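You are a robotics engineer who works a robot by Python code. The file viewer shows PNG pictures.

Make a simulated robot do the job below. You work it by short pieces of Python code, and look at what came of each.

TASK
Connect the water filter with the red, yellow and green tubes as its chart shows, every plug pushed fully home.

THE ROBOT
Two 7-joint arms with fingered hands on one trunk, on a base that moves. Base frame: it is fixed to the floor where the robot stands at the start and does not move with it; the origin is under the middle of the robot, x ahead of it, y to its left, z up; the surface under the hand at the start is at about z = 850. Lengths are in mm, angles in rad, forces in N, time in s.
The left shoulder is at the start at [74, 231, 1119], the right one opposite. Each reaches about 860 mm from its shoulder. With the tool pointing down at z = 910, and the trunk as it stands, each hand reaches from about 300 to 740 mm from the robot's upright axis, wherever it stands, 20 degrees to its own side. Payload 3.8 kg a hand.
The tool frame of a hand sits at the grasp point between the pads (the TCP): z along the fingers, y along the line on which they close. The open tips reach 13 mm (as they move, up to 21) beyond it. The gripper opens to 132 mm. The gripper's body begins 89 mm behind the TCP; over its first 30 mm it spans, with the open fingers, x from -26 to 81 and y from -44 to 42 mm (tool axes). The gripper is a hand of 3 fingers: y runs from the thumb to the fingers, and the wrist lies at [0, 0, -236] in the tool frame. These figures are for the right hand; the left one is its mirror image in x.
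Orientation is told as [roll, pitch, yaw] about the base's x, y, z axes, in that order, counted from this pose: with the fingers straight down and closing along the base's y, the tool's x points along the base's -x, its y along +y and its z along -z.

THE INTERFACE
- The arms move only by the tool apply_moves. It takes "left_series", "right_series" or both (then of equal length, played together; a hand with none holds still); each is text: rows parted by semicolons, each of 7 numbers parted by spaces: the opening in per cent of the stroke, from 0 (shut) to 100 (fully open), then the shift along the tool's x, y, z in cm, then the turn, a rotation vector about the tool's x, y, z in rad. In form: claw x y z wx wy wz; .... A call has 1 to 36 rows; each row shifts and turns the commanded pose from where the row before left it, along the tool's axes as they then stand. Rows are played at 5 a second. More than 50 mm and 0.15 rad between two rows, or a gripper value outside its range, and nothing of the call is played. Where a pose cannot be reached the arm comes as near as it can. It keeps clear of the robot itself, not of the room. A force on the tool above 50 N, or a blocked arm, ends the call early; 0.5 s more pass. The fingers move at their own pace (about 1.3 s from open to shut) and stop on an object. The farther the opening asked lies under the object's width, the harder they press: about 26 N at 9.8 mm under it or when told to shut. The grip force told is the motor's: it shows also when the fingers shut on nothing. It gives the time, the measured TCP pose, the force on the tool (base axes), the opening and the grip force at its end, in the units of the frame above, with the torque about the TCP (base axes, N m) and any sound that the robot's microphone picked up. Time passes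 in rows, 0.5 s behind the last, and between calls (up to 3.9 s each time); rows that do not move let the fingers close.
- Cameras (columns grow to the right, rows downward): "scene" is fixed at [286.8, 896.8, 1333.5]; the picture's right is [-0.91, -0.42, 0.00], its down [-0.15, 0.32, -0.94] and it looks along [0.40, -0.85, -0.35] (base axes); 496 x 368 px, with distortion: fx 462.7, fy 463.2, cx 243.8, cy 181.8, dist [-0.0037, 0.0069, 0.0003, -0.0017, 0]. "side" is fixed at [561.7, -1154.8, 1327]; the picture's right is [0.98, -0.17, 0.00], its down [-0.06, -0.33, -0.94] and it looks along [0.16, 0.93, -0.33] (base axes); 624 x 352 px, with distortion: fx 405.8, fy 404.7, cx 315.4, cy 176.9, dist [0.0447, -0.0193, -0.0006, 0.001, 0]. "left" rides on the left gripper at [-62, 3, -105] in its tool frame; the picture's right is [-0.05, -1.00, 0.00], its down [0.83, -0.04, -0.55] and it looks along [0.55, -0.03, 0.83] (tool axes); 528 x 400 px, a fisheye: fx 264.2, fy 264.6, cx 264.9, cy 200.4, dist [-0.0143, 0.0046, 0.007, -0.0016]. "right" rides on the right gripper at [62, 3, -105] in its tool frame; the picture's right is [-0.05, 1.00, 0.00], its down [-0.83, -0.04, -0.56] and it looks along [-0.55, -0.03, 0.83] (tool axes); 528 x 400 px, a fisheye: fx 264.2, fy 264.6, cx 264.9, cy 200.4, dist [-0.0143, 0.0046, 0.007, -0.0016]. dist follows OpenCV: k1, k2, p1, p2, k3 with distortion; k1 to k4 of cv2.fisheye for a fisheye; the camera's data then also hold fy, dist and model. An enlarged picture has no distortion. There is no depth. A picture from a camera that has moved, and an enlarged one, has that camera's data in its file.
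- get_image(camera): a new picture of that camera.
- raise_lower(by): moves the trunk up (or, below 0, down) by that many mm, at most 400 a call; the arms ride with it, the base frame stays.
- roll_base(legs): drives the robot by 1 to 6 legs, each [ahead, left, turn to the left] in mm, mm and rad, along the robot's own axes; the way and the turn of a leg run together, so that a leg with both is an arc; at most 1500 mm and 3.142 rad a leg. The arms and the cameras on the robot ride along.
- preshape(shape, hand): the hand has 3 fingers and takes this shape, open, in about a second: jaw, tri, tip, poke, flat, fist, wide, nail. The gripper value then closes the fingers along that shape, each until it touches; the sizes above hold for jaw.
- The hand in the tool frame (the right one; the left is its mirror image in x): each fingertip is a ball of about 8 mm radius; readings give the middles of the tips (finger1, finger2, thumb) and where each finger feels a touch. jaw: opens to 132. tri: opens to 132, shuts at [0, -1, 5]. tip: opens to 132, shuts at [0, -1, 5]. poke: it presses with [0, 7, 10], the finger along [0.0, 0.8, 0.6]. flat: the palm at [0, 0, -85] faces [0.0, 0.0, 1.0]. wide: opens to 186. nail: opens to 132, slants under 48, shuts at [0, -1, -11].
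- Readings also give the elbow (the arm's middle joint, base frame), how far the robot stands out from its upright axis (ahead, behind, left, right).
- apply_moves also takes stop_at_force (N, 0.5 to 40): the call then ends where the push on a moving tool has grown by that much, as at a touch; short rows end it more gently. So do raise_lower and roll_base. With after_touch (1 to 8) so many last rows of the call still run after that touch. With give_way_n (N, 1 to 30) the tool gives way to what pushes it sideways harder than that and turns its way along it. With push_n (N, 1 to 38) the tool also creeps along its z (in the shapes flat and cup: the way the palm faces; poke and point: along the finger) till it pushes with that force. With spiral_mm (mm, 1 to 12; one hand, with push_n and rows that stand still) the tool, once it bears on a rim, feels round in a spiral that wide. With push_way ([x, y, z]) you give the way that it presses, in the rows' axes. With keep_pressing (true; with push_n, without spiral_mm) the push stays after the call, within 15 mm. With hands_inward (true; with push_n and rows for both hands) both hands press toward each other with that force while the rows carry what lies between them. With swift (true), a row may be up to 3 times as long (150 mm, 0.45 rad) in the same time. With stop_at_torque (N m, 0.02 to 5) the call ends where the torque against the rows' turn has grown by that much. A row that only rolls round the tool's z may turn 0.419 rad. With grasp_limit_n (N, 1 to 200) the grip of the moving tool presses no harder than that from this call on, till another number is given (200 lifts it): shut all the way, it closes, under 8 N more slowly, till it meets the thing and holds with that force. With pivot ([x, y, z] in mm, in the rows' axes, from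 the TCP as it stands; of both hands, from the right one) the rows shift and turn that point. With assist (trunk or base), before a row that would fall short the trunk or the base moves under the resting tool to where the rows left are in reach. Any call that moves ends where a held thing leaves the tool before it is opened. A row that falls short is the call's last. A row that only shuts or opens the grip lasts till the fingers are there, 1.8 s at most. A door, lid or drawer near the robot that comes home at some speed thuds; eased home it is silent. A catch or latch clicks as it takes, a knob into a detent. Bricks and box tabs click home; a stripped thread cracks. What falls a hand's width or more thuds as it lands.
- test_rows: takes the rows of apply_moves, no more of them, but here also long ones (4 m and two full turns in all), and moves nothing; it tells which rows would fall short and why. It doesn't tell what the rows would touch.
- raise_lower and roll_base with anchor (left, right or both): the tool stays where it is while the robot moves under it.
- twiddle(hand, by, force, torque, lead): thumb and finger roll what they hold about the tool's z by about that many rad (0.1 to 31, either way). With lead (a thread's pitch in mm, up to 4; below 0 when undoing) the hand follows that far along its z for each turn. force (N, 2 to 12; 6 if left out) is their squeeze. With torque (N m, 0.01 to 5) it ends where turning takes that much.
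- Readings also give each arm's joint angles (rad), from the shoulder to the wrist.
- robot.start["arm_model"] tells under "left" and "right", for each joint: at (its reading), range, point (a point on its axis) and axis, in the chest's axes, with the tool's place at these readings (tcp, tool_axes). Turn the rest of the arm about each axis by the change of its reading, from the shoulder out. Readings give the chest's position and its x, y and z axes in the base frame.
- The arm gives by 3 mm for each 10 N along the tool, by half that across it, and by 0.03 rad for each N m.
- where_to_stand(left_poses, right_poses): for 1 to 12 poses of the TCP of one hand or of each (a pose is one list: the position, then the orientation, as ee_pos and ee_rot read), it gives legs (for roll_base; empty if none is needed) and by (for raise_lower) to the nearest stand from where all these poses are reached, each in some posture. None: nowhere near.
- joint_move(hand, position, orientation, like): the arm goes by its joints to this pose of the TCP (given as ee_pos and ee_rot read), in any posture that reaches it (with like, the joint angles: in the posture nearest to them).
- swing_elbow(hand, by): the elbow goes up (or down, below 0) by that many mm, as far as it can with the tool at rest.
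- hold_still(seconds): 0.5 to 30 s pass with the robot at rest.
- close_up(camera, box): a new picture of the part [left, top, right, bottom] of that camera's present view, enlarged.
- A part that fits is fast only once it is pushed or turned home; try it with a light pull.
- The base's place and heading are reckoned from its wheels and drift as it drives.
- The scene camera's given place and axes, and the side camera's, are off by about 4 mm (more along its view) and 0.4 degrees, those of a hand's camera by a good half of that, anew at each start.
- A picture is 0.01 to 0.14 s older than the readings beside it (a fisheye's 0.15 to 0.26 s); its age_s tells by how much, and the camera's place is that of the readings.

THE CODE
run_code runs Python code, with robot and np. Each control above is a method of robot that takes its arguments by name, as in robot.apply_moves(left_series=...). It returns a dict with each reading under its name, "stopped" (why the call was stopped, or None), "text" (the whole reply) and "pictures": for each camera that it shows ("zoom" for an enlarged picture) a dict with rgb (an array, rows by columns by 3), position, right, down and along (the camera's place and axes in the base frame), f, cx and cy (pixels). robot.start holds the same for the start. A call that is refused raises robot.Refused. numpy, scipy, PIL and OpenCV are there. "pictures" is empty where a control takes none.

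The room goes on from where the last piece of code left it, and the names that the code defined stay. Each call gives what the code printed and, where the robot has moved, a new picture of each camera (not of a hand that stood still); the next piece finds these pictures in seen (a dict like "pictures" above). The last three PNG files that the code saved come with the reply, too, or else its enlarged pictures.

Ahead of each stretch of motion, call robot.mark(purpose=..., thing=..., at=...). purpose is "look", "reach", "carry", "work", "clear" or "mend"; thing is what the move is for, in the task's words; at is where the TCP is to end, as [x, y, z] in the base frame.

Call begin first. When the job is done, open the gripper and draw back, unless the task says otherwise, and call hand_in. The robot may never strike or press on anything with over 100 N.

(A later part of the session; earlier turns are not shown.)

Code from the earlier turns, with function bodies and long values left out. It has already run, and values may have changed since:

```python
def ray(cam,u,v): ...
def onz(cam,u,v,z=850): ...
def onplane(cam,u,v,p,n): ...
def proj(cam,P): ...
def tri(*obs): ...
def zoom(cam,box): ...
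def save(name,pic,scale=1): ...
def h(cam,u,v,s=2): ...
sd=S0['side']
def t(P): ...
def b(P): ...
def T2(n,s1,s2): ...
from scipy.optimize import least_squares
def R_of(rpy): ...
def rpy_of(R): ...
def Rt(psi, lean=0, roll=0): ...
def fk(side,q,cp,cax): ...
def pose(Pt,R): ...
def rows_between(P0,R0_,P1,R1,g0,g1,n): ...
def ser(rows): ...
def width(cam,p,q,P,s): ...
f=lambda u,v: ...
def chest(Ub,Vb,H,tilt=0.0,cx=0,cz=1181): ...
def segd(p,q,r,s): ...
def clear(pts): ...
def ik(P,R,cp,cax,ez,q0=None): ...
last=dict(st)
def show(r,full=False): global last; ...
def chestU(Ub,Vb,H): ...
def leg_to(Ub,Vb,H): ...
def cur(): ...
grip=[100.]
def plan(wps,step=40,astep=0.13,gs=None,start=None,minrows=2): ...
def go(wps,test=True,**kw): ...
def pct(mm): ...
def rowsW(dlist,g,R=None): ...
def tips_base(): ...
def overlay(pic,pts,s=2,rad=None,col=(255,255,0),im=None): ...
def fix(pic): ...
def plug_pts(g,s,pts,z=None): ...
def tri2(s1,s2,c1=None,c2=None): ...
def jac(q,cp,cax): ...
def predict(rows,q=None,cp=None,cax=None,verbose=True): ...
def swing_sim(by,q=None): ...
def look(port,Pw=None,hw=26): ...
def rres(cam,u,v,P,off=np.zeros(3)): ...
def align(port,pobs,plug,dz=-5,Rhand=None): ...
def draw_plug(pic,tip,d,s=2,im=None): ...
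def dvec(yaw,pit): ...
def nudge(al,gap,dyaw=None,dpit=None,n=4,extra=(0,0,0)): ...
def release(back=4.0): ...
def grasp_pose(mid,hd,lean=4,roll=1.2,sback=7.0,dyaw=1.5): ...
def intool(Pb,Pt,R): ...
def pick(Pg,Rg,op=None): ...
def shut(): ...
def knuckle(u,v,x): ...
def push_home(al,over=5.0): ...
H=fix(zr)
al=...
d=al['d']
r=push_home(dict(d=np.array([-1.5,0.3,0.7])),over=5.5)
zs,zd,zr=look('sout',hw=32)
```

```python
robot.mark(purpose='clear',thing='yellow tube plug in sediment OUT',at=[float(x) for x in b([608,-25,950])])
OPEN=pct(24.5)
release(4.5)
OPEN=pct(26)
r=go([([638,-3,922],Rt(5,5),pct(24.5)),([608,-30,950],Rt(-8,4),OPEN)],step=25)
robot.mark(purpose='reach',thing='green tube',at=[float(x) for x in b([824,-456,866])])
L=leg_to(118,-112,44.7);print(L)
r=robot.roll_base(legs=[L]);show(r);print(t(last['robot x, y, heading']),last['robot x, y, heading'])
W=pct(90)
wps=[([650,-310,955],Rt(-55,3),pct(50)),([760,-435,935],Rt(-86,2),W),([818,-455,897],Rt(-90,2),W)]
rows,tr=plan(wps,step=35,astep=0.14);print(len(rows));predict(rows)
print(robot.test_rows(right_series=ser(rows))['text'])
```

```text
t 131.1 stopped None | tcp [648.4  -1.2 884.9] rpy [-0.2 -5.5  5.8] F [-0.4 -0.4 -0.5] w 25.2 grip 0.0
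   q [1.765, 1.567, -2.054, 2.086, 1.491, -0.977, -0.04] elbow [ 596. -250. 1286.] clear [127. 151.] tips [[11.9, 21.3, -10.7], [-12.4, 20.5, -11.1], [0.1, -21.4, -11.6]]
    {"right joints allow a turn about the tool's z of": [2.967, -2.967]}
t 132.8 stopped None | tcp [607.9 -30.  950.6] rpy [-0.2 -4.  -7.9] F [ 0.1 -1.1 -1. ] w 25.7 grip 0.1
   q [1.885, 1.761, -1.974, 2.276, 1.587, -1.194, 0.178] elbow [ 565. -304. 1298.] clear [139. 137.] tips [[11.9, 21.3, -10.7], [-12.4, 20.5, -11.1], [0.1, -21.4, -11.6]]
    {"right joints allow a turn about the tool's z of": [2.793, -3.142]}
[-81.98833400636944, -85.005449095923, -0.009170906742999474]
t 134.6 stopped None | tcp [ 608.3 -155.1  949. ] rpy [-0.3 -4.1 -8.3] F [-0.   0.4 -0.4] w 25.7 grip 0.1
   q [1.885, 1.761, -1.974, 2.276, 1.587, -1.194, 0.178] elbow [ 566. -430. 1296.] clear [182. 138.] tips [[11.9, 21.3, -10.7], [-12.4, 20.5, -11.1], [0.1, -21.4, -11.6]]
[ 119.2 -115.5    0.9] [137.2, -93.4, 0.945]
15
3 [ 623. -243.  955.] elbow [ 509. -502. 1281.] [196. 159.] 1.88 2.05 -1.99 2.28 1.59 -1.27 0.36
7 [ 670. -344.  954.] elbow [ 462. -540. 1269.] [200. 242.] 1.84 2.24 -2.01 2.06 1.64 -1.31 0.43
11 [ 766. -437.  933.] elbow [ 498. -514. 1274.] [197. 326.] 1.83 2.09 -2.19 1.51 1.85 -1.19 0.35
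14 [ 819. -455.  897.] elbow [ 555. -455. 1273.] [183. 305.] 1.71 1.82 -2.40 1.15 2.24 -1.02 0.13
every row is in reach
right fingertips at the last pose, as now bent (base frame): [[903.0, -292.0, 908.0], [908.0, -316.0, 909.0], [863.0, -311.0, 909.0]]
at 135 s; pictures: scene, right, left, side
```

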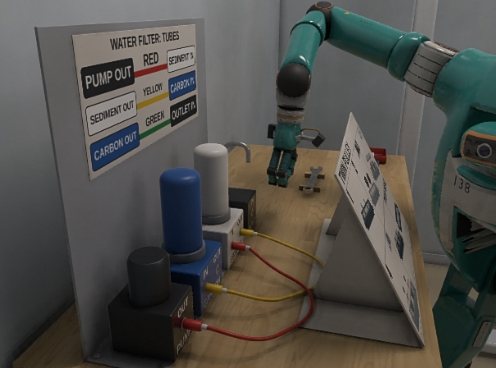

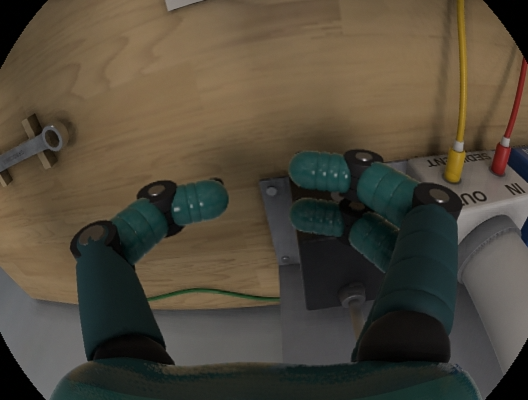

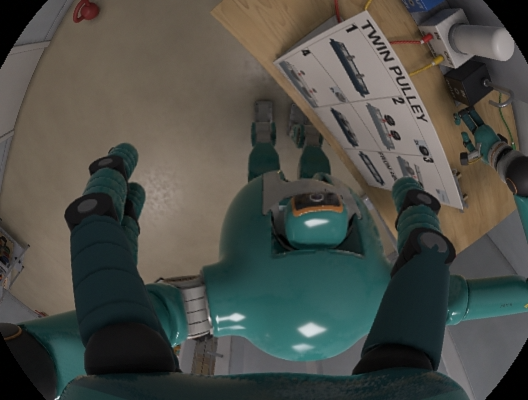

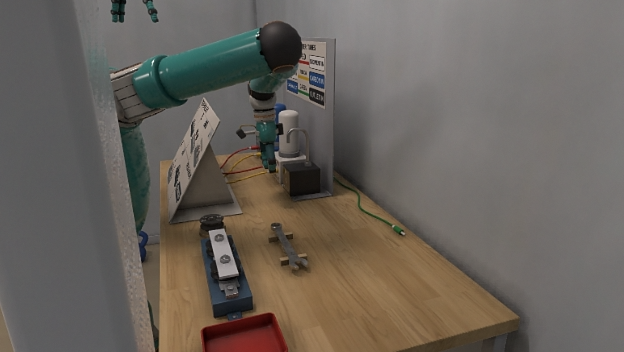

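```python
r=robot.apply_moves(right_series=ser(rows+[[W,0,0,0,0,0,0]]));grip[0]=W;show(r)
g6=zoom('right',[250,70,430,250]);save('a.png',overlay(fix(g6),tips_base(),2,8))
print([t(x) for x in tips_base()])
pp=proj(sd,b([850,-450,900]));s3=zoom('side',[pp[0]-55,pp[1]-45,pp[0]+55,pp[1]+30]);save('c.png',s3,1.5)
```

```text
t 138.1 stopped None | tcp [ 821.5 -455.3  898.5] rpy [  0.1  -1.7 -89.6] F [-0.1 -0.7 -0.7] w 88.9 grip 0.1
   q [1.611, 1.824, -2.278, 1.145, 2.232, -1.033, 0.127] elbow [ 555. -457. 1270.] clear [180. 303.] tips [[11.9, 53.2, 5.3], [-12.1, 51.9, 5.3], [-0.3, -54.0, 4.2]]
    {"right joints allow a turn about the tool's z of": [2.793, -3.142]}
[array([ 874.6, -443.2,  893. ]), array([ 873.5, -467.2,  893.7]), array([ 767.5, -456.1,  894.2])]
at 138 s; pictures: scene, right, side, a.png, c.png
```

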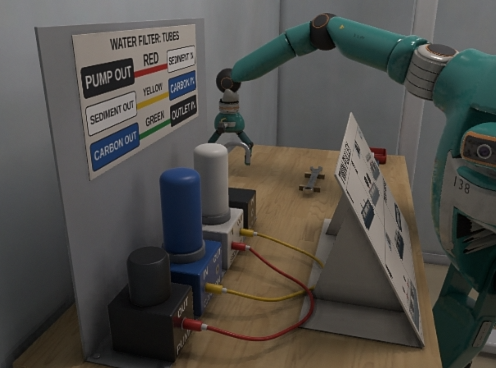

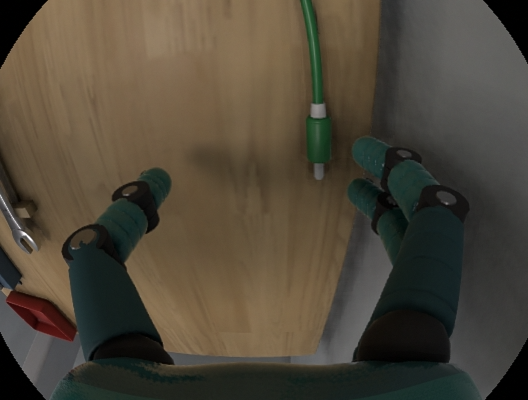

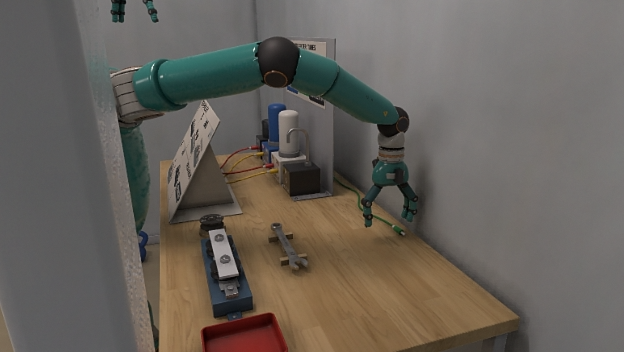

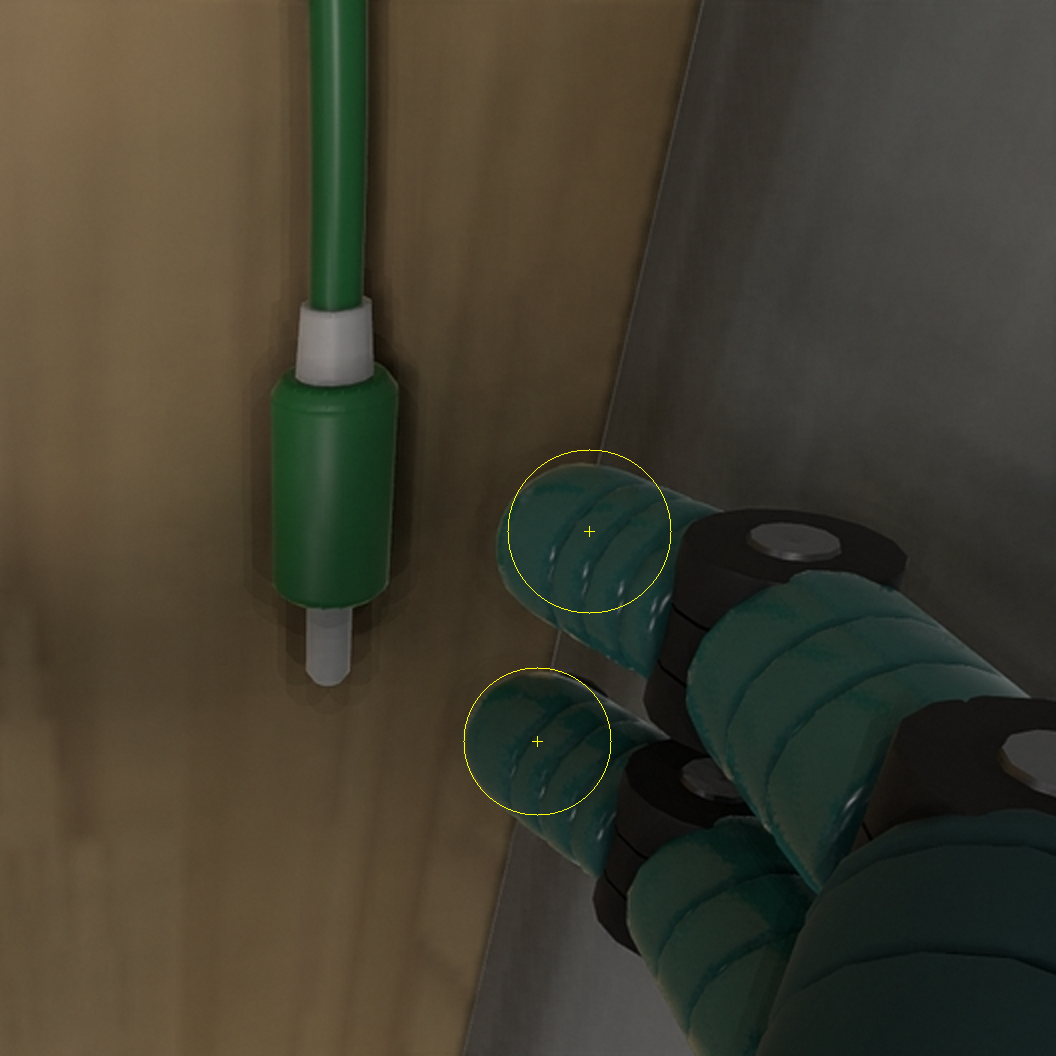

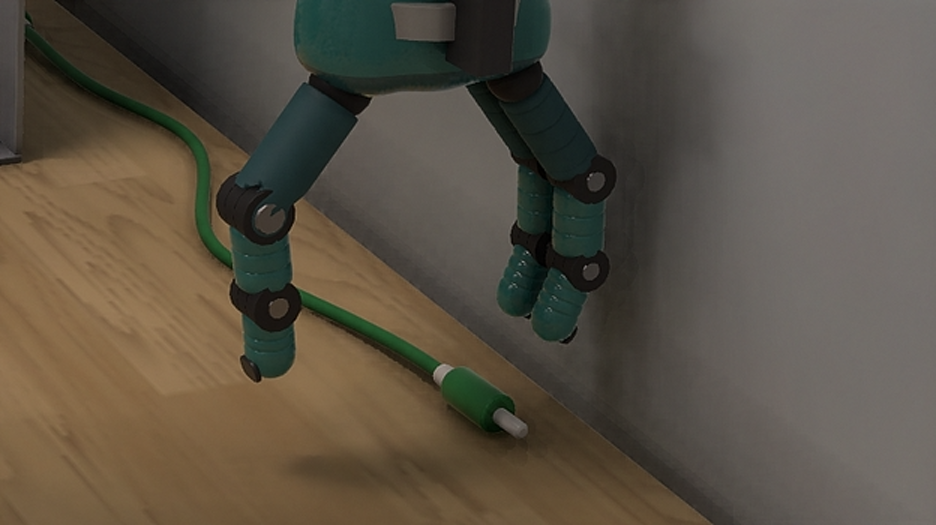

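```python
P=plug_pts(g6,2,[(327,669),(331,580),(335,393),(336,303)])
for u,v in [(700,10),(602,450),(470,1030)]: print('edge',t(onz(*h(fix(g6),u,v,2),z=850)))
rcn=fix(seen['right']);Pc,Rc=cur()
print('knuckles',t(onplane(rcn,446,199,Pc+Rc[:,0]*21,Rc[:,0])),t(onplane(rcn,403,155,Pc+Rc[:,0]*21,Rc[:,0])))
```

```text
[array([ 857.9, -478.4]), array([ 857.5, -464.9]), array([ 856.2, -440.2]), array([ 855.5, -429.8])] heading -87.1
edge [ 893.5 -403.7  850. ]
edge [ 892.9 -451.9  850. ]
edge [ 890.9 -560.1  850. ]
knuckles [ 878.8 -432.4  949.5] [ 878.2 -433.3  918.9]
at 138 s; pictures: none, as the robot has not moved
```

```python
robot.mark(purpose='work',thing='green tube plug: draw it clear of the wall',at=[float(x) for x in b([787,-452.5,867])])
rows=rowsW([[1.5,1.5,-7],[1,1.3,-12],[0,0,-9],[-1,0,-3.3],[-4,0,0],[-8,0,0],[-9,0,0],[-8,0,0],[-5,0,0],[-2,0,0]],W)
r=robot.apply_moves(right_series=ser(rows),stop_at_force=6);show(r)
print([t(x) for x in tips_base()])
if not r['stopped']:
    robot.mark(purpose='reach',thing='green tube',at=[float(x) for x in b([823,-446,848])])
    rows=rowsW([[7,1,3]],W)+rowsW([[10,2,4]],pct(78))+rowsW([[10,2,2]],pct(62))+rowsW([[7,1,0]],pct(46))+rowsW([[2,0,0]],pct(32))+[[OPEN,0,0,0,0,0,0]]*2
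    r=robot.apply_moves(right_series=ser(rows));grip[0]=OPEN;show(r)
g6=zoom('right',[180,100,340,270]);save('a.png',g6,2)
```

```text
t 141.4 stopped None | tcp [ 783.8 -451.3  865.5] rpy [  0.1  -1.7 -89.6] F [ 0.2 -0.  -0.2] w 89.3 grip 0.0
   q [1.511, 1.913, -2.192, 1.358, 2.121, -0.918, 0.246] elbow [ 541. -473. 1273.] clear [183. 312.] tips [[11.9, 53.2, 5.3], [-12.4, 53.8, 5.2], [-0.3, -54.0, 4.2]]
    {"right joints allow a turn about the tool's z of": [2.618, -3.142]}
[array([ 836.9, -439.2,  860. ]), array([ 837.7, -463.5,  860.8]), array([ 729.8, -452.1,  861.2])]
t 144.0 stopped None | tcp [ 820.5 -445.8  875.5] rpy [  0.1  -1.7 -89.6] F [ 0.2 -0.2  0.2] w 24.6 grip 0.0
   q [1.477, 1.803, -2.169, 1.168, 2.241, -0.981, 0.148] elbow [ 562. -449. 1261.] clear [176. 298.] tips [[11.9, 21.7, -10.8], [-12.1, 20.3, -10.9], [0.0, -22.4, -12.5]]
    {'left_mean force': [0.25, 0.16, 0.06], 'right_mean force': [-0.02, -0.17, -0.03], "right joints allow a turn about the tool's z of": [2.793, -3.142]}
at 144 s; pictures: scene, right, side, a.png
```

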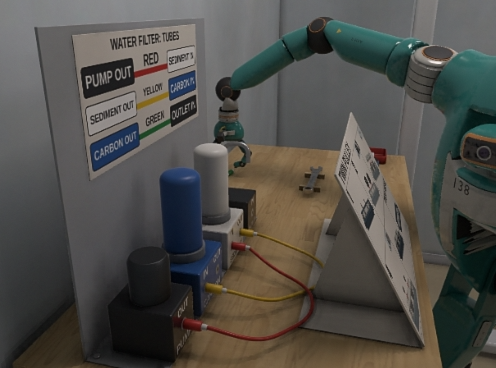

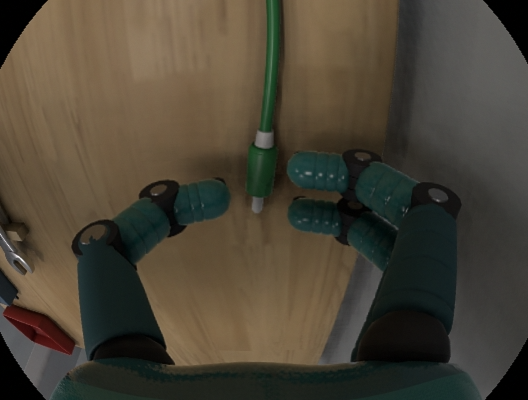

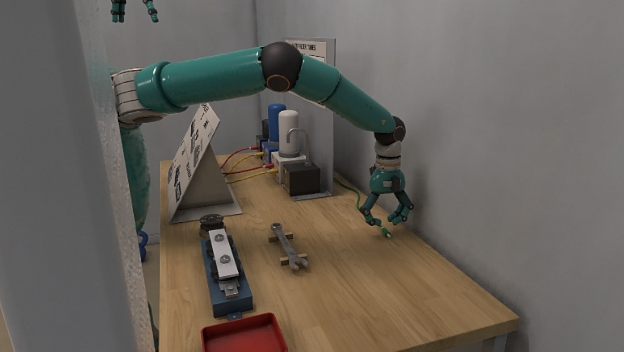

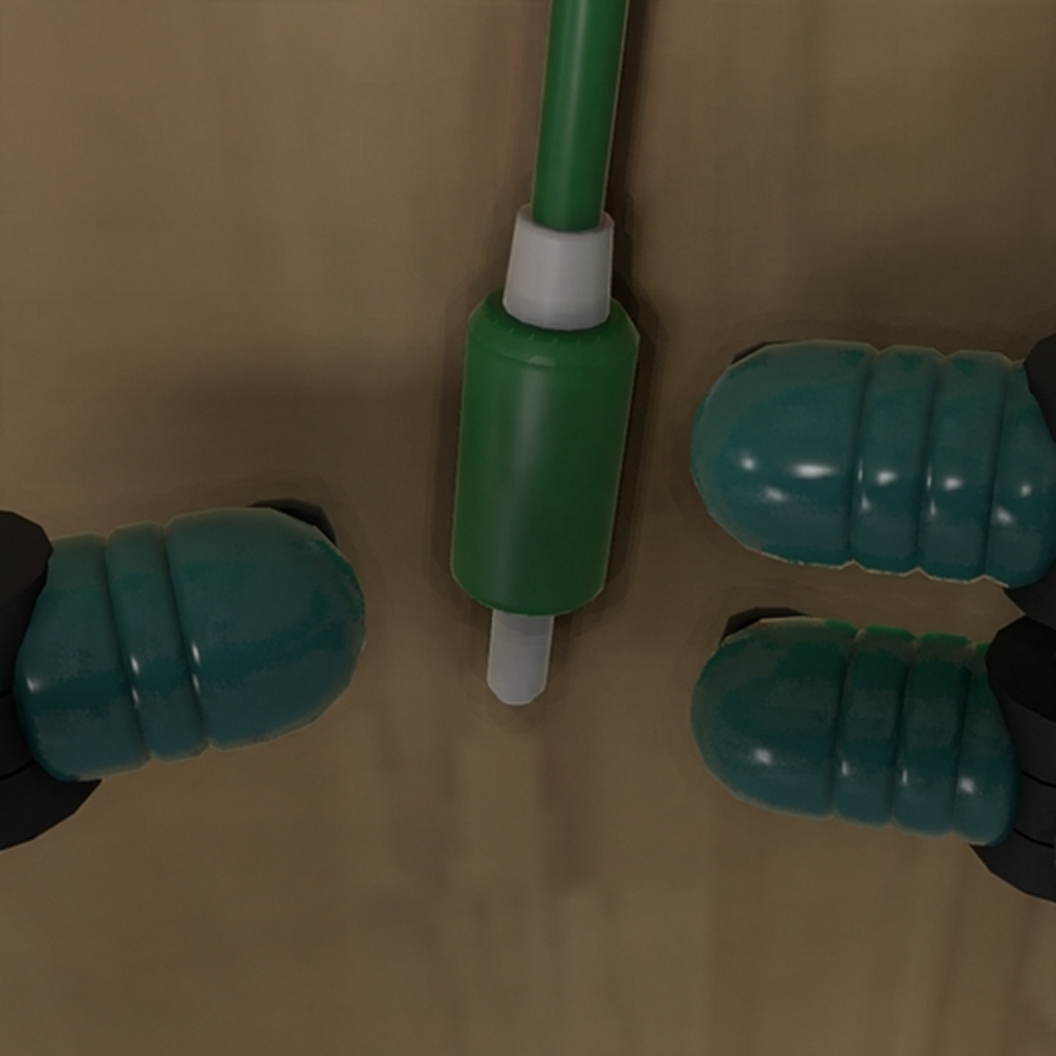

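```python
P=plug_pts(g6,2,[(517,681),(528,574),(553,332),(565,218)])
hd=np.degrees(np.arctan2(*(P[0]-P[3])[1::-1]))
Pg,Rg=grasp_pose((P[1]+P[2])/2,hd,lean=4,roll=0.8,sback=6.5);print(Pg)
def pick(Pg,Rg,op=None):
    op=grip[0] if op is None else op
    rows,_=plan([(Pg+[0,0,15],Rg,op),(Pg+[0,0,5],Rg,op)],step=14)
    r=robot.apply_moves(right_series=ser(rows));grip[0]=op;show(r)
    e=Pg-t(cur()[0])
    rows=rowsW([[e[0]*.6,e[1]*.6,-1.8]]+[[0,0,-1.3]]*7,op)
    r=robot.apply_moves(right_series=ser(rows),stop_at_force=2.0);show(r)
    return r
r=pick(Pg,Rg)
if r['stopped'] and abs(last['right_ee_pos'][2]-847.7)<2.8: g8=shut()
else: save('a.png',zoom('right',[140,110,380,290]),2)
```

```text
[array([ 816.8, -476.2]), array([ 818.7, -463.4]), array([ 822.4, -438.6]), array([ 823.9, -428.5])] heading -98.4
[ 822.6 -445.5  847.7]
t 145.1 stopped None | tcp [ 822.9 -445.6  850.4] rpy [  1.   -4.1 -97.4] F [0.3 0.1 0.1] w 25.2 grip 0.2
   q [1.424, 1.744, -2.185, 1.157, 2.241, -0.922, 0.314] elbow [ 573. -438. 1252.] clear [170. 287.] tips [[11.0, 21.2, -10.2], [-12.1, 20.3, -10.9], [0.0, -22.4, -12.5]]
    {"right joints allow a turn about the tool's z of": [2.793, -3.316]}
t 146.7 stopped stopped in row 5 (right hand): the force on the tool changed by as much as was asked; the commanded pose now lies on the row's line, as far along as the tool got | tcp [ 821.5 -444.5  847.5] rpy [  1.   -4.1 -97.4] F [1.1 0.5 1.4] w 25.7 grip 0.2
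   q [1.412, 1.74, -2.183, 1.157, 2.248, -0.909, 0.312] elbow [ 572. -437. 1252.] clear [170. 286.] tips [[11.0, 21.2, -10.2], [-12.1, 20.3, -10.9], [0.0, -22.4, -12.5]]
    {'right_touch': [[16.3, 15.9, -2.7], None, None], "right joints allow a turn about the tool's z of": [2.793, -3.316], 'stopped in row 5 (right hand)': "the force on the tool changed by as much as was asked; the commanded pose now lies on the row's line, as far along as the tool got"}
t 148.4 stopped None | tcp [ 821.  -444.1  846.1] rpy [  1.   -4.1 -97.4] F [-0.4 -0.1  2.7] w 10.1 grip 4.6
   q [1.41, 1.738, -2.183, 1.157, 2.25, -0.908, 0.311] elbow [ 572. -437. 1252.] clear [170. 286.] tips [[12.2, 12.2, -11.1], [-11.8, 12.6, -11.4], [0.2, -15.5, -12.4]]
    {'left_mean force': [-0.36, -0.11, -0.14], 'right_mean force': [0.24, -0.11, 3.24], 'right_touch': [[11.7, 8.2, -6.7], [-10.2, 5.4, -10.0], [0.0, -9.4, -9.8]], "right joints allow a turn about the tool's z of": [2.793, -3.316]}
at 148 s; pictures: scene, right, side, a.png
```

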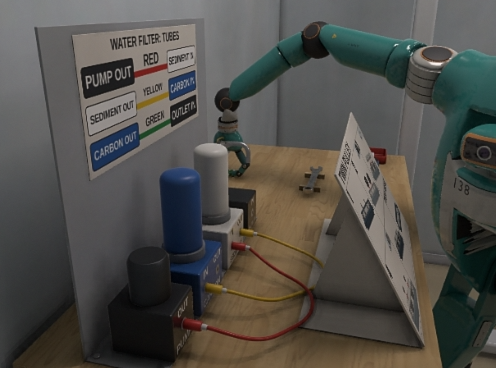

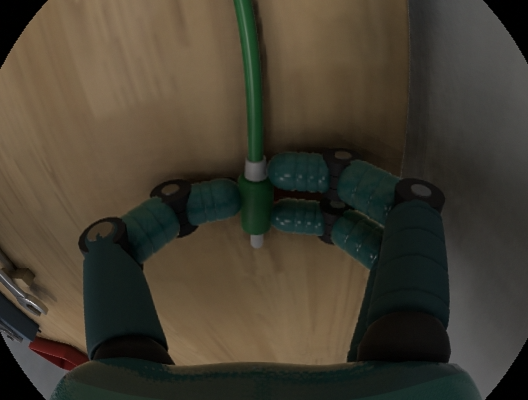

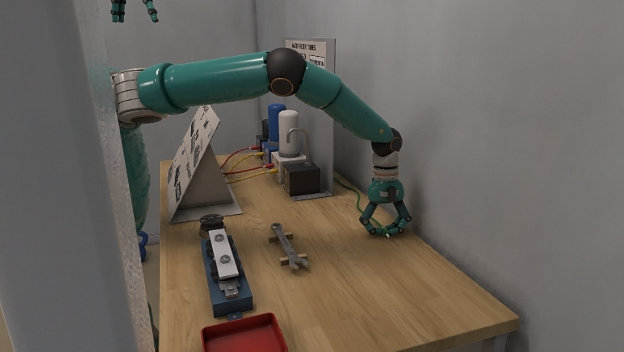

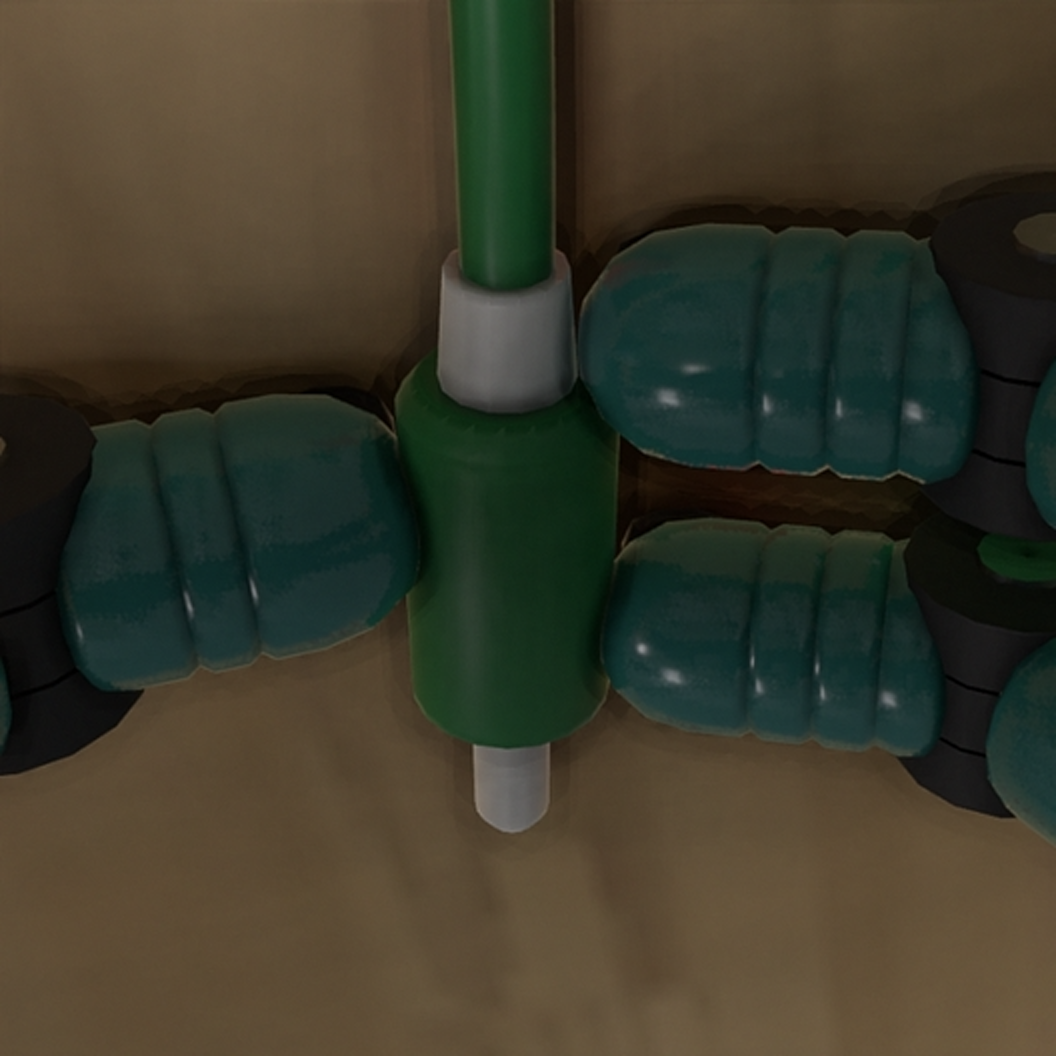

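```python
Pc,Rc=cur()
wA=[(t(Pc)+[1,-2,25],Rc,0),([822,-480,1020],Rt(-88,7),0),([795,-480,1180],Rt(-55,16),0),([735,-410,1290],Rt(0,25),0),([690,-300,1310],Rt(50,25),0)]
rowsA,tr=plan(wA,step=30,astep=0.13);print(len(rowsA));predict(rowsA)
print(robot.test_rows(right_series=ser(rowsA))['text'])
wB=[([640,-150,1262],Rt(68,22),0),([612,-10,1150],Rt(75,15),0),([600,95,1020],Rt(72,8),0),([596,145,925],Rt(55,5),0),([620,150,886],Rt(4,5),0)]
rowsB,tr=plan(wB,step=28,astep=0.13,start=(b(wA[-1][0]),wA[-1][1]));print(len(rowsB));predict(rowsA+rowsB)
```

```text
28
3 [ 823. -464.  946.] elbow [ 541. -470. 1278.] [184. 316.] 1.64 1.91 -2.09 1.18 2.00 -1.21 0.28
7 [ 820. -482. 1061.] elbow [ 517. -492. 1286.] [192. 335.] 1.82 2.02 -1.85 1.17 1.72 -1.58 0.08
11 [ 798. -481. 1176.] elbow [ 498. -507. 1289.] [196. 347.] 1.96 2.10 -1.54 1.30 1.44 -1.89 -0.28
15 [ 769. -458. 1248.] elbow [ 478. -522. 1290.] [198. 360.] 1.94 2.17 -1.25 1.46 1.44 -1.98 -0.68
19 [ 736. -412. 1292.] elbow [ 467. -529. 1290.] [199. 367.] 1.95 2.20 -1.08 1.60 1.57 -2.00 -1.01
23 [ 709. -355. 1308.] elbow [ 475. -523. 1291.] [199. 362.] 2.02 2.17 -1.06 1.61 1.77 -2.01 -1.33
27 [ 691. -301. 1312.] elbow [ 490. -511. 1296.] [199. 354.] 2.06 2.10 -1.08 1.62 1.93 -1.98 -1.54
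every row is in reach
right fingertips at the last pose, as now bent (base frame): [[716.0, -186.0, 1315.0], [727.0, -167.0, 1325.0], [746.0, -191.0, 1321.0]]
32
3 [ 823. -464.  946.] elbow [ 541. -470. 1278.] [184. 316.] 1.64 1.91 -2.09 1.18 2.00 -1.21 0.28
7 [ 820. -482. 1061.] elbow [ 517. -492. 1286.] [192. 335.] 1.82 2.02 -1.85 1.17 1.72 -1.58 0.08
11 [ 798. -481. 1176.] elbow [ 498. -507. 1289.] [196. 347.] 1.96 2.10 -1.54 1.30 1.44 -1.89 -0.28
15 [ 769. -458. 1248.] elbow [ 478. -522. 1290.] [198. 360.] 1.94 2.17 -1.25 1.46 1.44 -1.98 -0.68
19 [ 736. -412. 1292.] elbow [ 467. -529. 1290.] [199. 367.] 1.95 2.20 -1.08 1.60 1.57 -2.00 -1.01
23 [ 709. -355. 1308.] elbow [ 475. -523. 1291.] [199. 362.] 2.02 2.17 -1.06 1.61 1.77 -2.01 -1.33
27 [ 691. -301. 1312.] elbow [ 490. -511. 1296.] [199. 354.] 2.06 2.10 -1.08 1.62 1.93 -1.98 -1.54
31 [ 660. -215. 1291.] elbow [ 510. -491. 1306.] [196. 340.] 2.04 2.01 -1.12 1.78 2.04 -1.86 -1.45
35 [ 634. -123. 1249.] elbow [ 540. -451. 1318.] [190. 311.] 1.99 1.86 -1.18 1.91 2.07 -1.70 -1.39
39 [ 617.  -40. 1181.] elbow [ 576. -390. 1320.] [177. 271.] 1.91 1.65 -1.25 1.97 1.98 -1.54 -1.28
43 [ 606.   33. 1104.] elbow [ 605. -313. 1307.] [155. 236.] 1.83 1.40 -1.34 1.91 1.85 -1.44 -1.15
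47 [ 600.   97. 1018.] elbow [ 616. -231. 1274.] [126. 178.] 1.74 1.13 -1.44 1.76 1.73 -1.36 -1.05
51 [596. 144. 926.] elbow [ 609. -163. 1228.] [ 96. 120.] 1.65 0.89 -1.53 1.55 1.63 -1.27 -0.74
55 [604. 150. 897.] elbow [ 604. -146. 1214.] [ 88. 114.] 1.63 0.83 -1.57 1.47 1.60 -1.26 -0.25
59 [620. 149. 889.] elbow [ 601. -139. 1209.] [ 85. 128.] 1.62 0.80 -1.59 1.40 1.61 -1.27 0.06
at 148 s; pictures: scene, side
```

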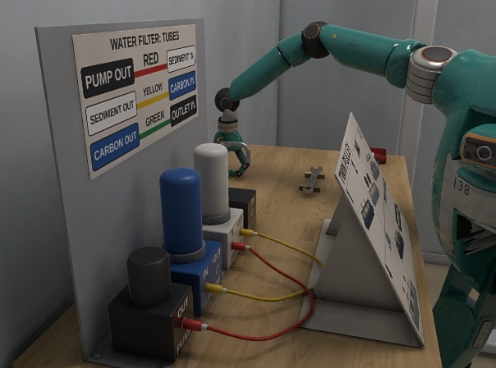

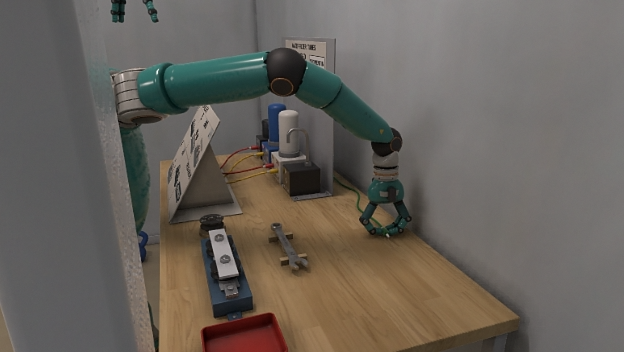

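```python
robot.mark(purpose='carry',thing='green tube to carbon OUT',at=[float(x) for x in b([620,150,886])])
r=robot.apply_moves(right_series=ser([[0]*7]*2+rowsA),grasp_limit_n=16);show(r)
```

```text
t 154.8 stopped None | tcp [ 692.4 -301.7 1310.3] rpy [  0.3 -24.8  50. ] F [ 0.2  0.5 -0.6] w 7.0 grip 11.3
   q [1.592, 2.176, -0.759, 1.588, 2.053, -1.868, -1.604] elbow [ 466. -519. 1316.] clear [194. 371.] tips [[12.3, 10.1, -11.3], [-12.1, 9.7, -10.9], [0.4, -13.6, -12.0]]
    {'right_touch': [[7.8, 5.3, -6.6], [-10.9, 5.2, -10.0], [-1.0, -8.1, -9.9]], "right joints allow a turn about the tool's z of": [4.887, -1.396]}
at 155 s; pictures: scene, right, side
```

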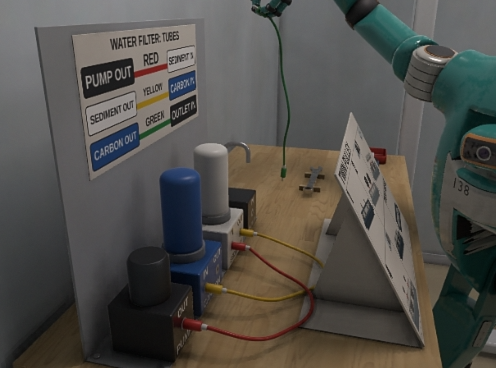

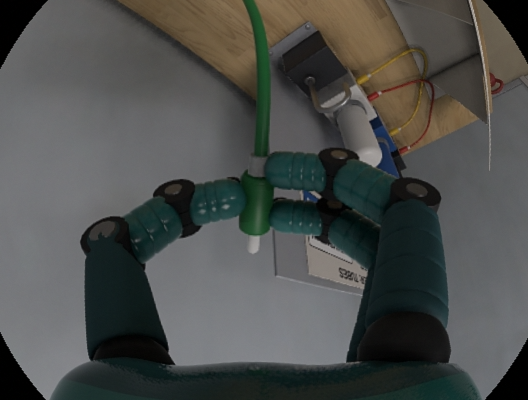

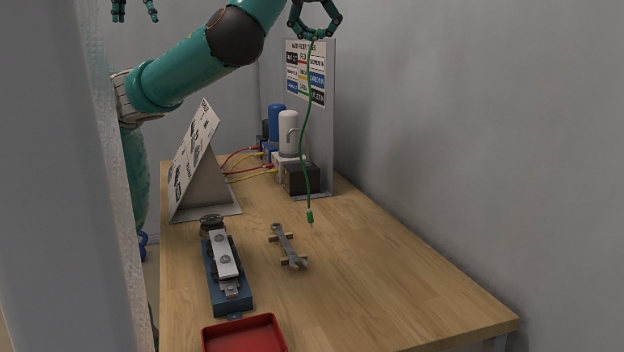

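```python
zr=zoom('right',[200,140,320,280]);save('a.png',zr,2)
pp=proj(sd,cur()[0]);s3=zoom('side',[pp[0]-30,pp[1]-25,pp[0]+30,pp[1]+18]);save('c.png',s3,1.5)
print('tail',tri2((282,181),(312,226)))
rowsB,tr=plan(wB,step=28,astep=0.13);predict(rowsB)
```

```text
tail (array([ 654.5, -376.8,  876.3]), [0.54, 0.54])
3 [ 659. -215. 1290.] elbow [ 498. -495. 1316.] [192. 347.] 1.59 2.05 -0.72 1.77 2.10 -1.81 -1.48
7 [ 633. -123. 1249.] elbow [ 548. -447. 1308.] [183. 305.] 1.58 1.84 -0.72 1.90 2.06 -1.74 -1.36
11 [ 616.  -40. 1182.] elbow [ 594. -378. 1287.] [162. 255.] 1.55 1.58 -0.80 1.96 1.92 -1.67 -1.22
15 [ 605.   35. 1105.] elbow [ 621. -301. 1255.] [131. 212.] 1.53 1.32 -0.93 1.91 1.74 -1.63 -1.11
19 [ 599.   98. 1019.] elbow [ 625. -227. 1214.] [ 95. 177.] 1.49 1.07 -1.07 1.76 1.57 -1.57 -1.03
23 [595. 147. 926.] elbow [ 612. -168. 1168.] [ 61. 119.] 1.43 0.84 -1.18 1.55 1.43 -1.50 -0.74
27 [603. 153. 897.] elbow [ 605. -155. 1151.] [ 50. 113.] 1.40 0.78 -1.20 1.47 1.36 -1.49 -0.27
31 [619. 152. 889.] elbow [ 602. -149. 1145.] [ 46. 126.] 1.39 0.76 -1.19 1.39 1.35 -1.52 0.04
at 157 s; pictures: a.png, c.png
```

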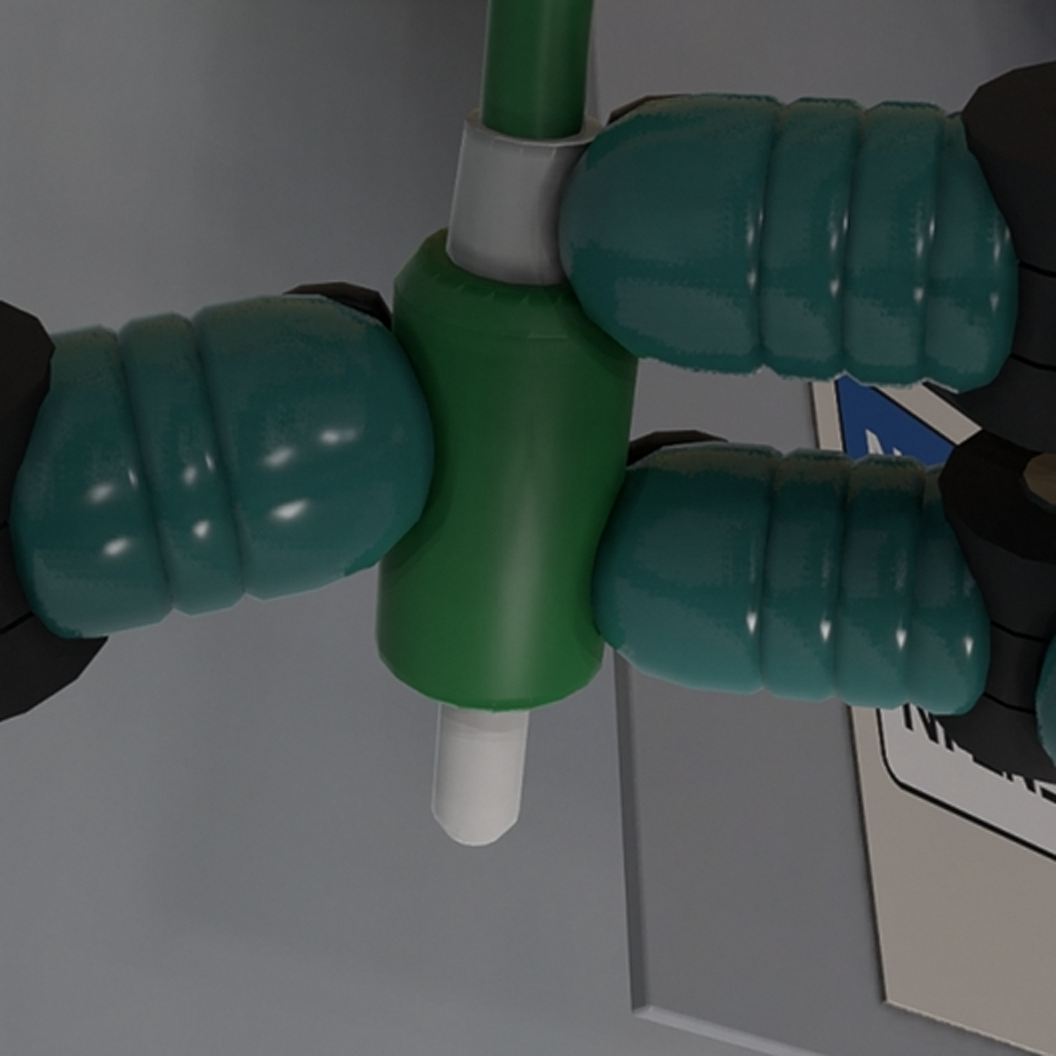

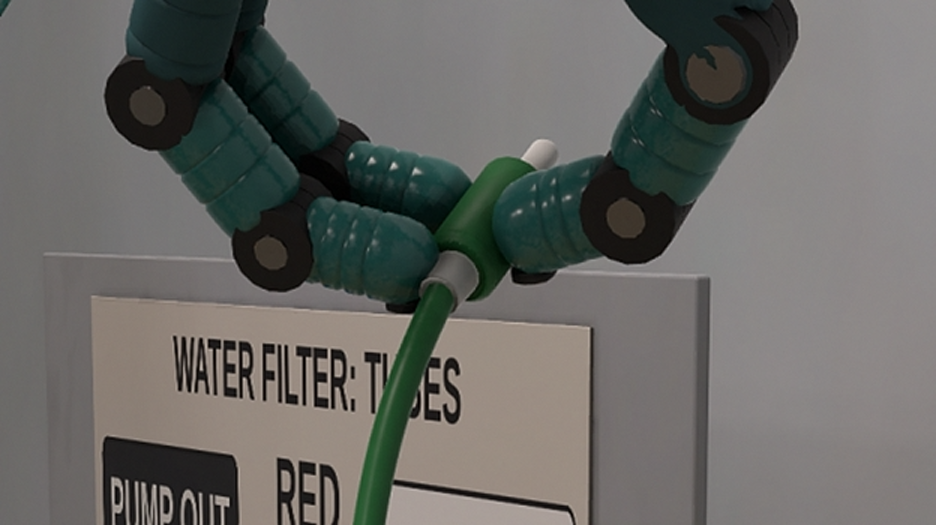

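```python
H=fix(zr);Pc,Rc=cur()
obs=[(0,*h(H,476,812)),(14,*h(H,489,648)),(41,*h(H,520,268)),(50,*h(H,535,122)),(0,*h(s3,543,151,1.5)),(14,*h(s3,513,178,1.5)),(41,*h(s3,462,268,1.5)),(50,*h(s3,437,293,1.5))]
def res(x):
    yaw,pit=np.radians(x[3:5]);dT=np.array([-np.cos(pit)*np.cos(yaw),np.cos(pit)*np.sin(yaw),-np.sin(pit)])
    out=[]
    for s,cam,u,v in obs:
        P=Pc+Rc@(x[:3]-s*dT);out+=list(rres(cam,u,v,P,x[5:8] if cam is s3 else np.zeros(3)))
    c=x[:3]-31*dT
    return out+list(0.05*x[5:8])+[0.5*(c[2]+9.5)]
s=least_squares(res,[-35,-4,-10,0,0,0,0,0]);print(s.x,np.round(s.fun,1))
```

```text
[-33.3  -4.9 -11.8  -7.    6.1   1.2   0.5   3.5] [-0.4 -0.7 -0.2 -0.2  0.2  0.3  0.5  0.4  0.5 -0.7  0.5  1.5 -0.9 -0.5
 -0.  -0.2  0.1  0.   0.2  0.5]
at 157 s; pictures: none, as the robot has not moved
```

```python
wB1=[([645,-150,1258],Rt(68,22),0),([614,-10,1146],Rt(75,15),0),([603,70,1055],Rt(74,10),0)]
r=go(wB1,step=24)
wB2=[([597,135,945],Rt(62,6),0),([600,148,900],Rt(35,4),0),([620,150,884],Rt(7,3),0)]
for by in (70,100):
    q=swing_sim(by);print(by,q.round(2).tolist());predict(plan(wB2,step=24)[0],q)
```

```text
t 162.1 stopped None | tcp [ 605.9   70.1 1054.2] rpy [ -0.3 -10.4  74. ] F [ 0.6 -0.2  0. ] w 6.8 grip 11.1
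   q [1.48, 1.18, -0.981, 1.843, 1.623, -1.604, -1.084] elbow [ 625. -264. 1226.] clear [110. 191.] tips [[12.3, 10.1, -11.3], [-12.1, 9.7, -10.9], [0.4, -13.9, -13.0]]
    {'right_touch': [[7.8, 5.2, -8.4], [-10.7, 4.4, -9.1], [-0.6, -8.0, -9.5]], "right joints allow a turn about the tool's z of": [4.014, -1.92]}
70 [1.82, 1.26, -1.46, 1.85, 1.79, -1.35, -1.12]
3 [597. 117. 982.] elbow [ 615. -205. 1267.] [119. 149.] 1.75 1.05 -1.53 1.71 1.69 -1.27 -0.94
7 [598. 142. 921.] elbow [ 608. -162. 1235.] [ 99. 119.] 1.68 0.90 -1.59 1.56 1.65 -1.23 -0.65
11 [606. 149. 891.] elbow [ 602. -140. 1218.] [ 90. 121.] 1.65 0.82 -1.63 1.44 1.65 -1.23 -0.21
14 [620. 149. 886.] elbow [ 601. -137. 1214.] [ 88. 135.] 1.65 0.80 -1.64 1.37 1.68 -1.24 -0.02
100 [1.99, 1.26, -1.69, 1.85, 1.86, -1.24, -1.15]
3 [597. 117. 982.] elbow [ 604. -199. 1300.] [135. 149.] 1.90 1.04 -1.75 1.71 1.79 -1.15 -0.96
7 [598. 142. 921.] elbow [ 599. -151. 1269.] [118. 119.] 1.82 0.88 -1.81 1.56 1.78 -1.10 -0.67
11 [606. 149. 891.] elbow [ 592. -127. 1252.] [110. 121.] 1.79 0.79 -1.85 1.44 1.81 -1.09 -0.23
14 [620. 149. 886.] elbow [ 591. -123. 1247.] [108. 134.] 1.78 0.78 -1.87 1.37 1.84 -1.10 -0.05
at 162 s; pictures: scene, right, side
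```

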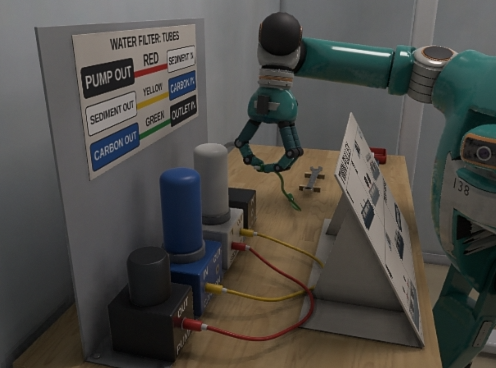

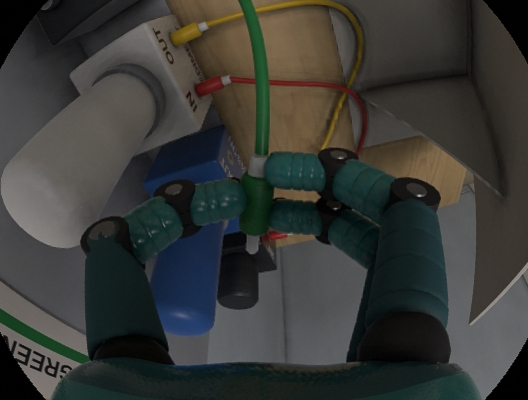

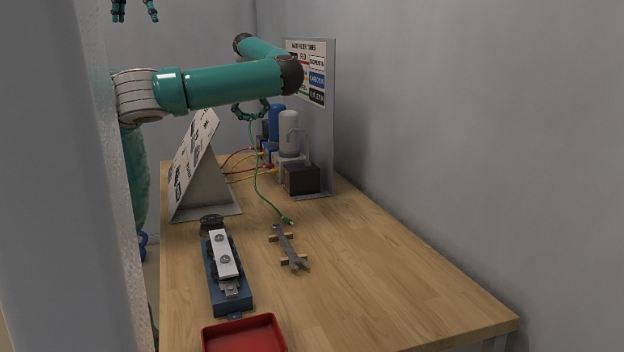

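```python
r=robot.swing_elbow(hand='right',by=100);show(r)
wB2=[([598,132,950],Rt(62,6),0),([602,146,902],Rt(35,4),0),([620,149,883],Rt(7,3),0)]
rows,tr=plan(wB2,step=22);mn=predict(rows)
assert mn.min()>85
r=robot.apply_moves(right_series=ser(rows+[[0]*7]));show(r)
zs,zd,zr=look('cout',hw=32)
```

```text
t 163.7 stopped None | tcp [ 606.1   70.3 1054.4] rpy [  0.1 -10.3  73.9] F [ 0.3 -0.2  0.2] w 6.8 grip 11.1
   q [2.009, 1.262, -1.71, 1.845, 1.878, -1.23, -1.157] elbow [ 601. -263. 1328.] clear [155. 208.] tips [[12.3, 10.1, -11.3], [-12.1, 9.7, -10.9], [0.4, -13.9, -13.0]]
    {'right_touch': [[7.1, 5.0, -7.3], [-10.9, 5.3, -9.3], [-1.1, -8.5, -10.0]]}
3 [598. 115. 988.] elbow [ 604. -202. 1304.] [136. 153.] 1.92 1.06 -1.76 1.72 1.81 -1.15 -0.98
7 [599. 141. 926.] elbow [ 599. -153. 1273.] [119. 121.] 1.85 0.89 -1.82 1.57 1.79 -1.10 -0.69
11 [607. 150. 890.] elbow [ 592. -126. 1254.] [110. 122.] 1.81 0.80 -1.87 1.44 1.82 -1.08 -0.24
14 [619. 150. 884.] elbow [ 591. -121. 1249.] [107. 134.] 1.80 0.78 -1.89 1.38 1.85 -1.09 -0.05
t 167.1 stopped None | tcp [619.6 148.8 882.8] rpy [-0.1 -3.1  7. ] F [-0.5 -0.4 -0.5] w 6.8 grip 11.2
   q [1.772, 0.766, -1.871, 1.356, 1.843, -1.1, -0.059] elbow [ 590. -122. 1246.] clear [106. 133.] tips [[12.3, 10.1, -11.3], [-12.1, 9.7, -10.9], [0.4, -13.9, -13.0]]
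    {'right_touch': [[6.8, 5.3, -7.9], [-10.8, 5.5, -8.8], [-0.9, -8.5, -10.0]], "right joints allow a turn about the tool's z of": [3.316, -2.967]}
at 167 s; pictures: scene, right, side, a.png, b.png, c.png
```

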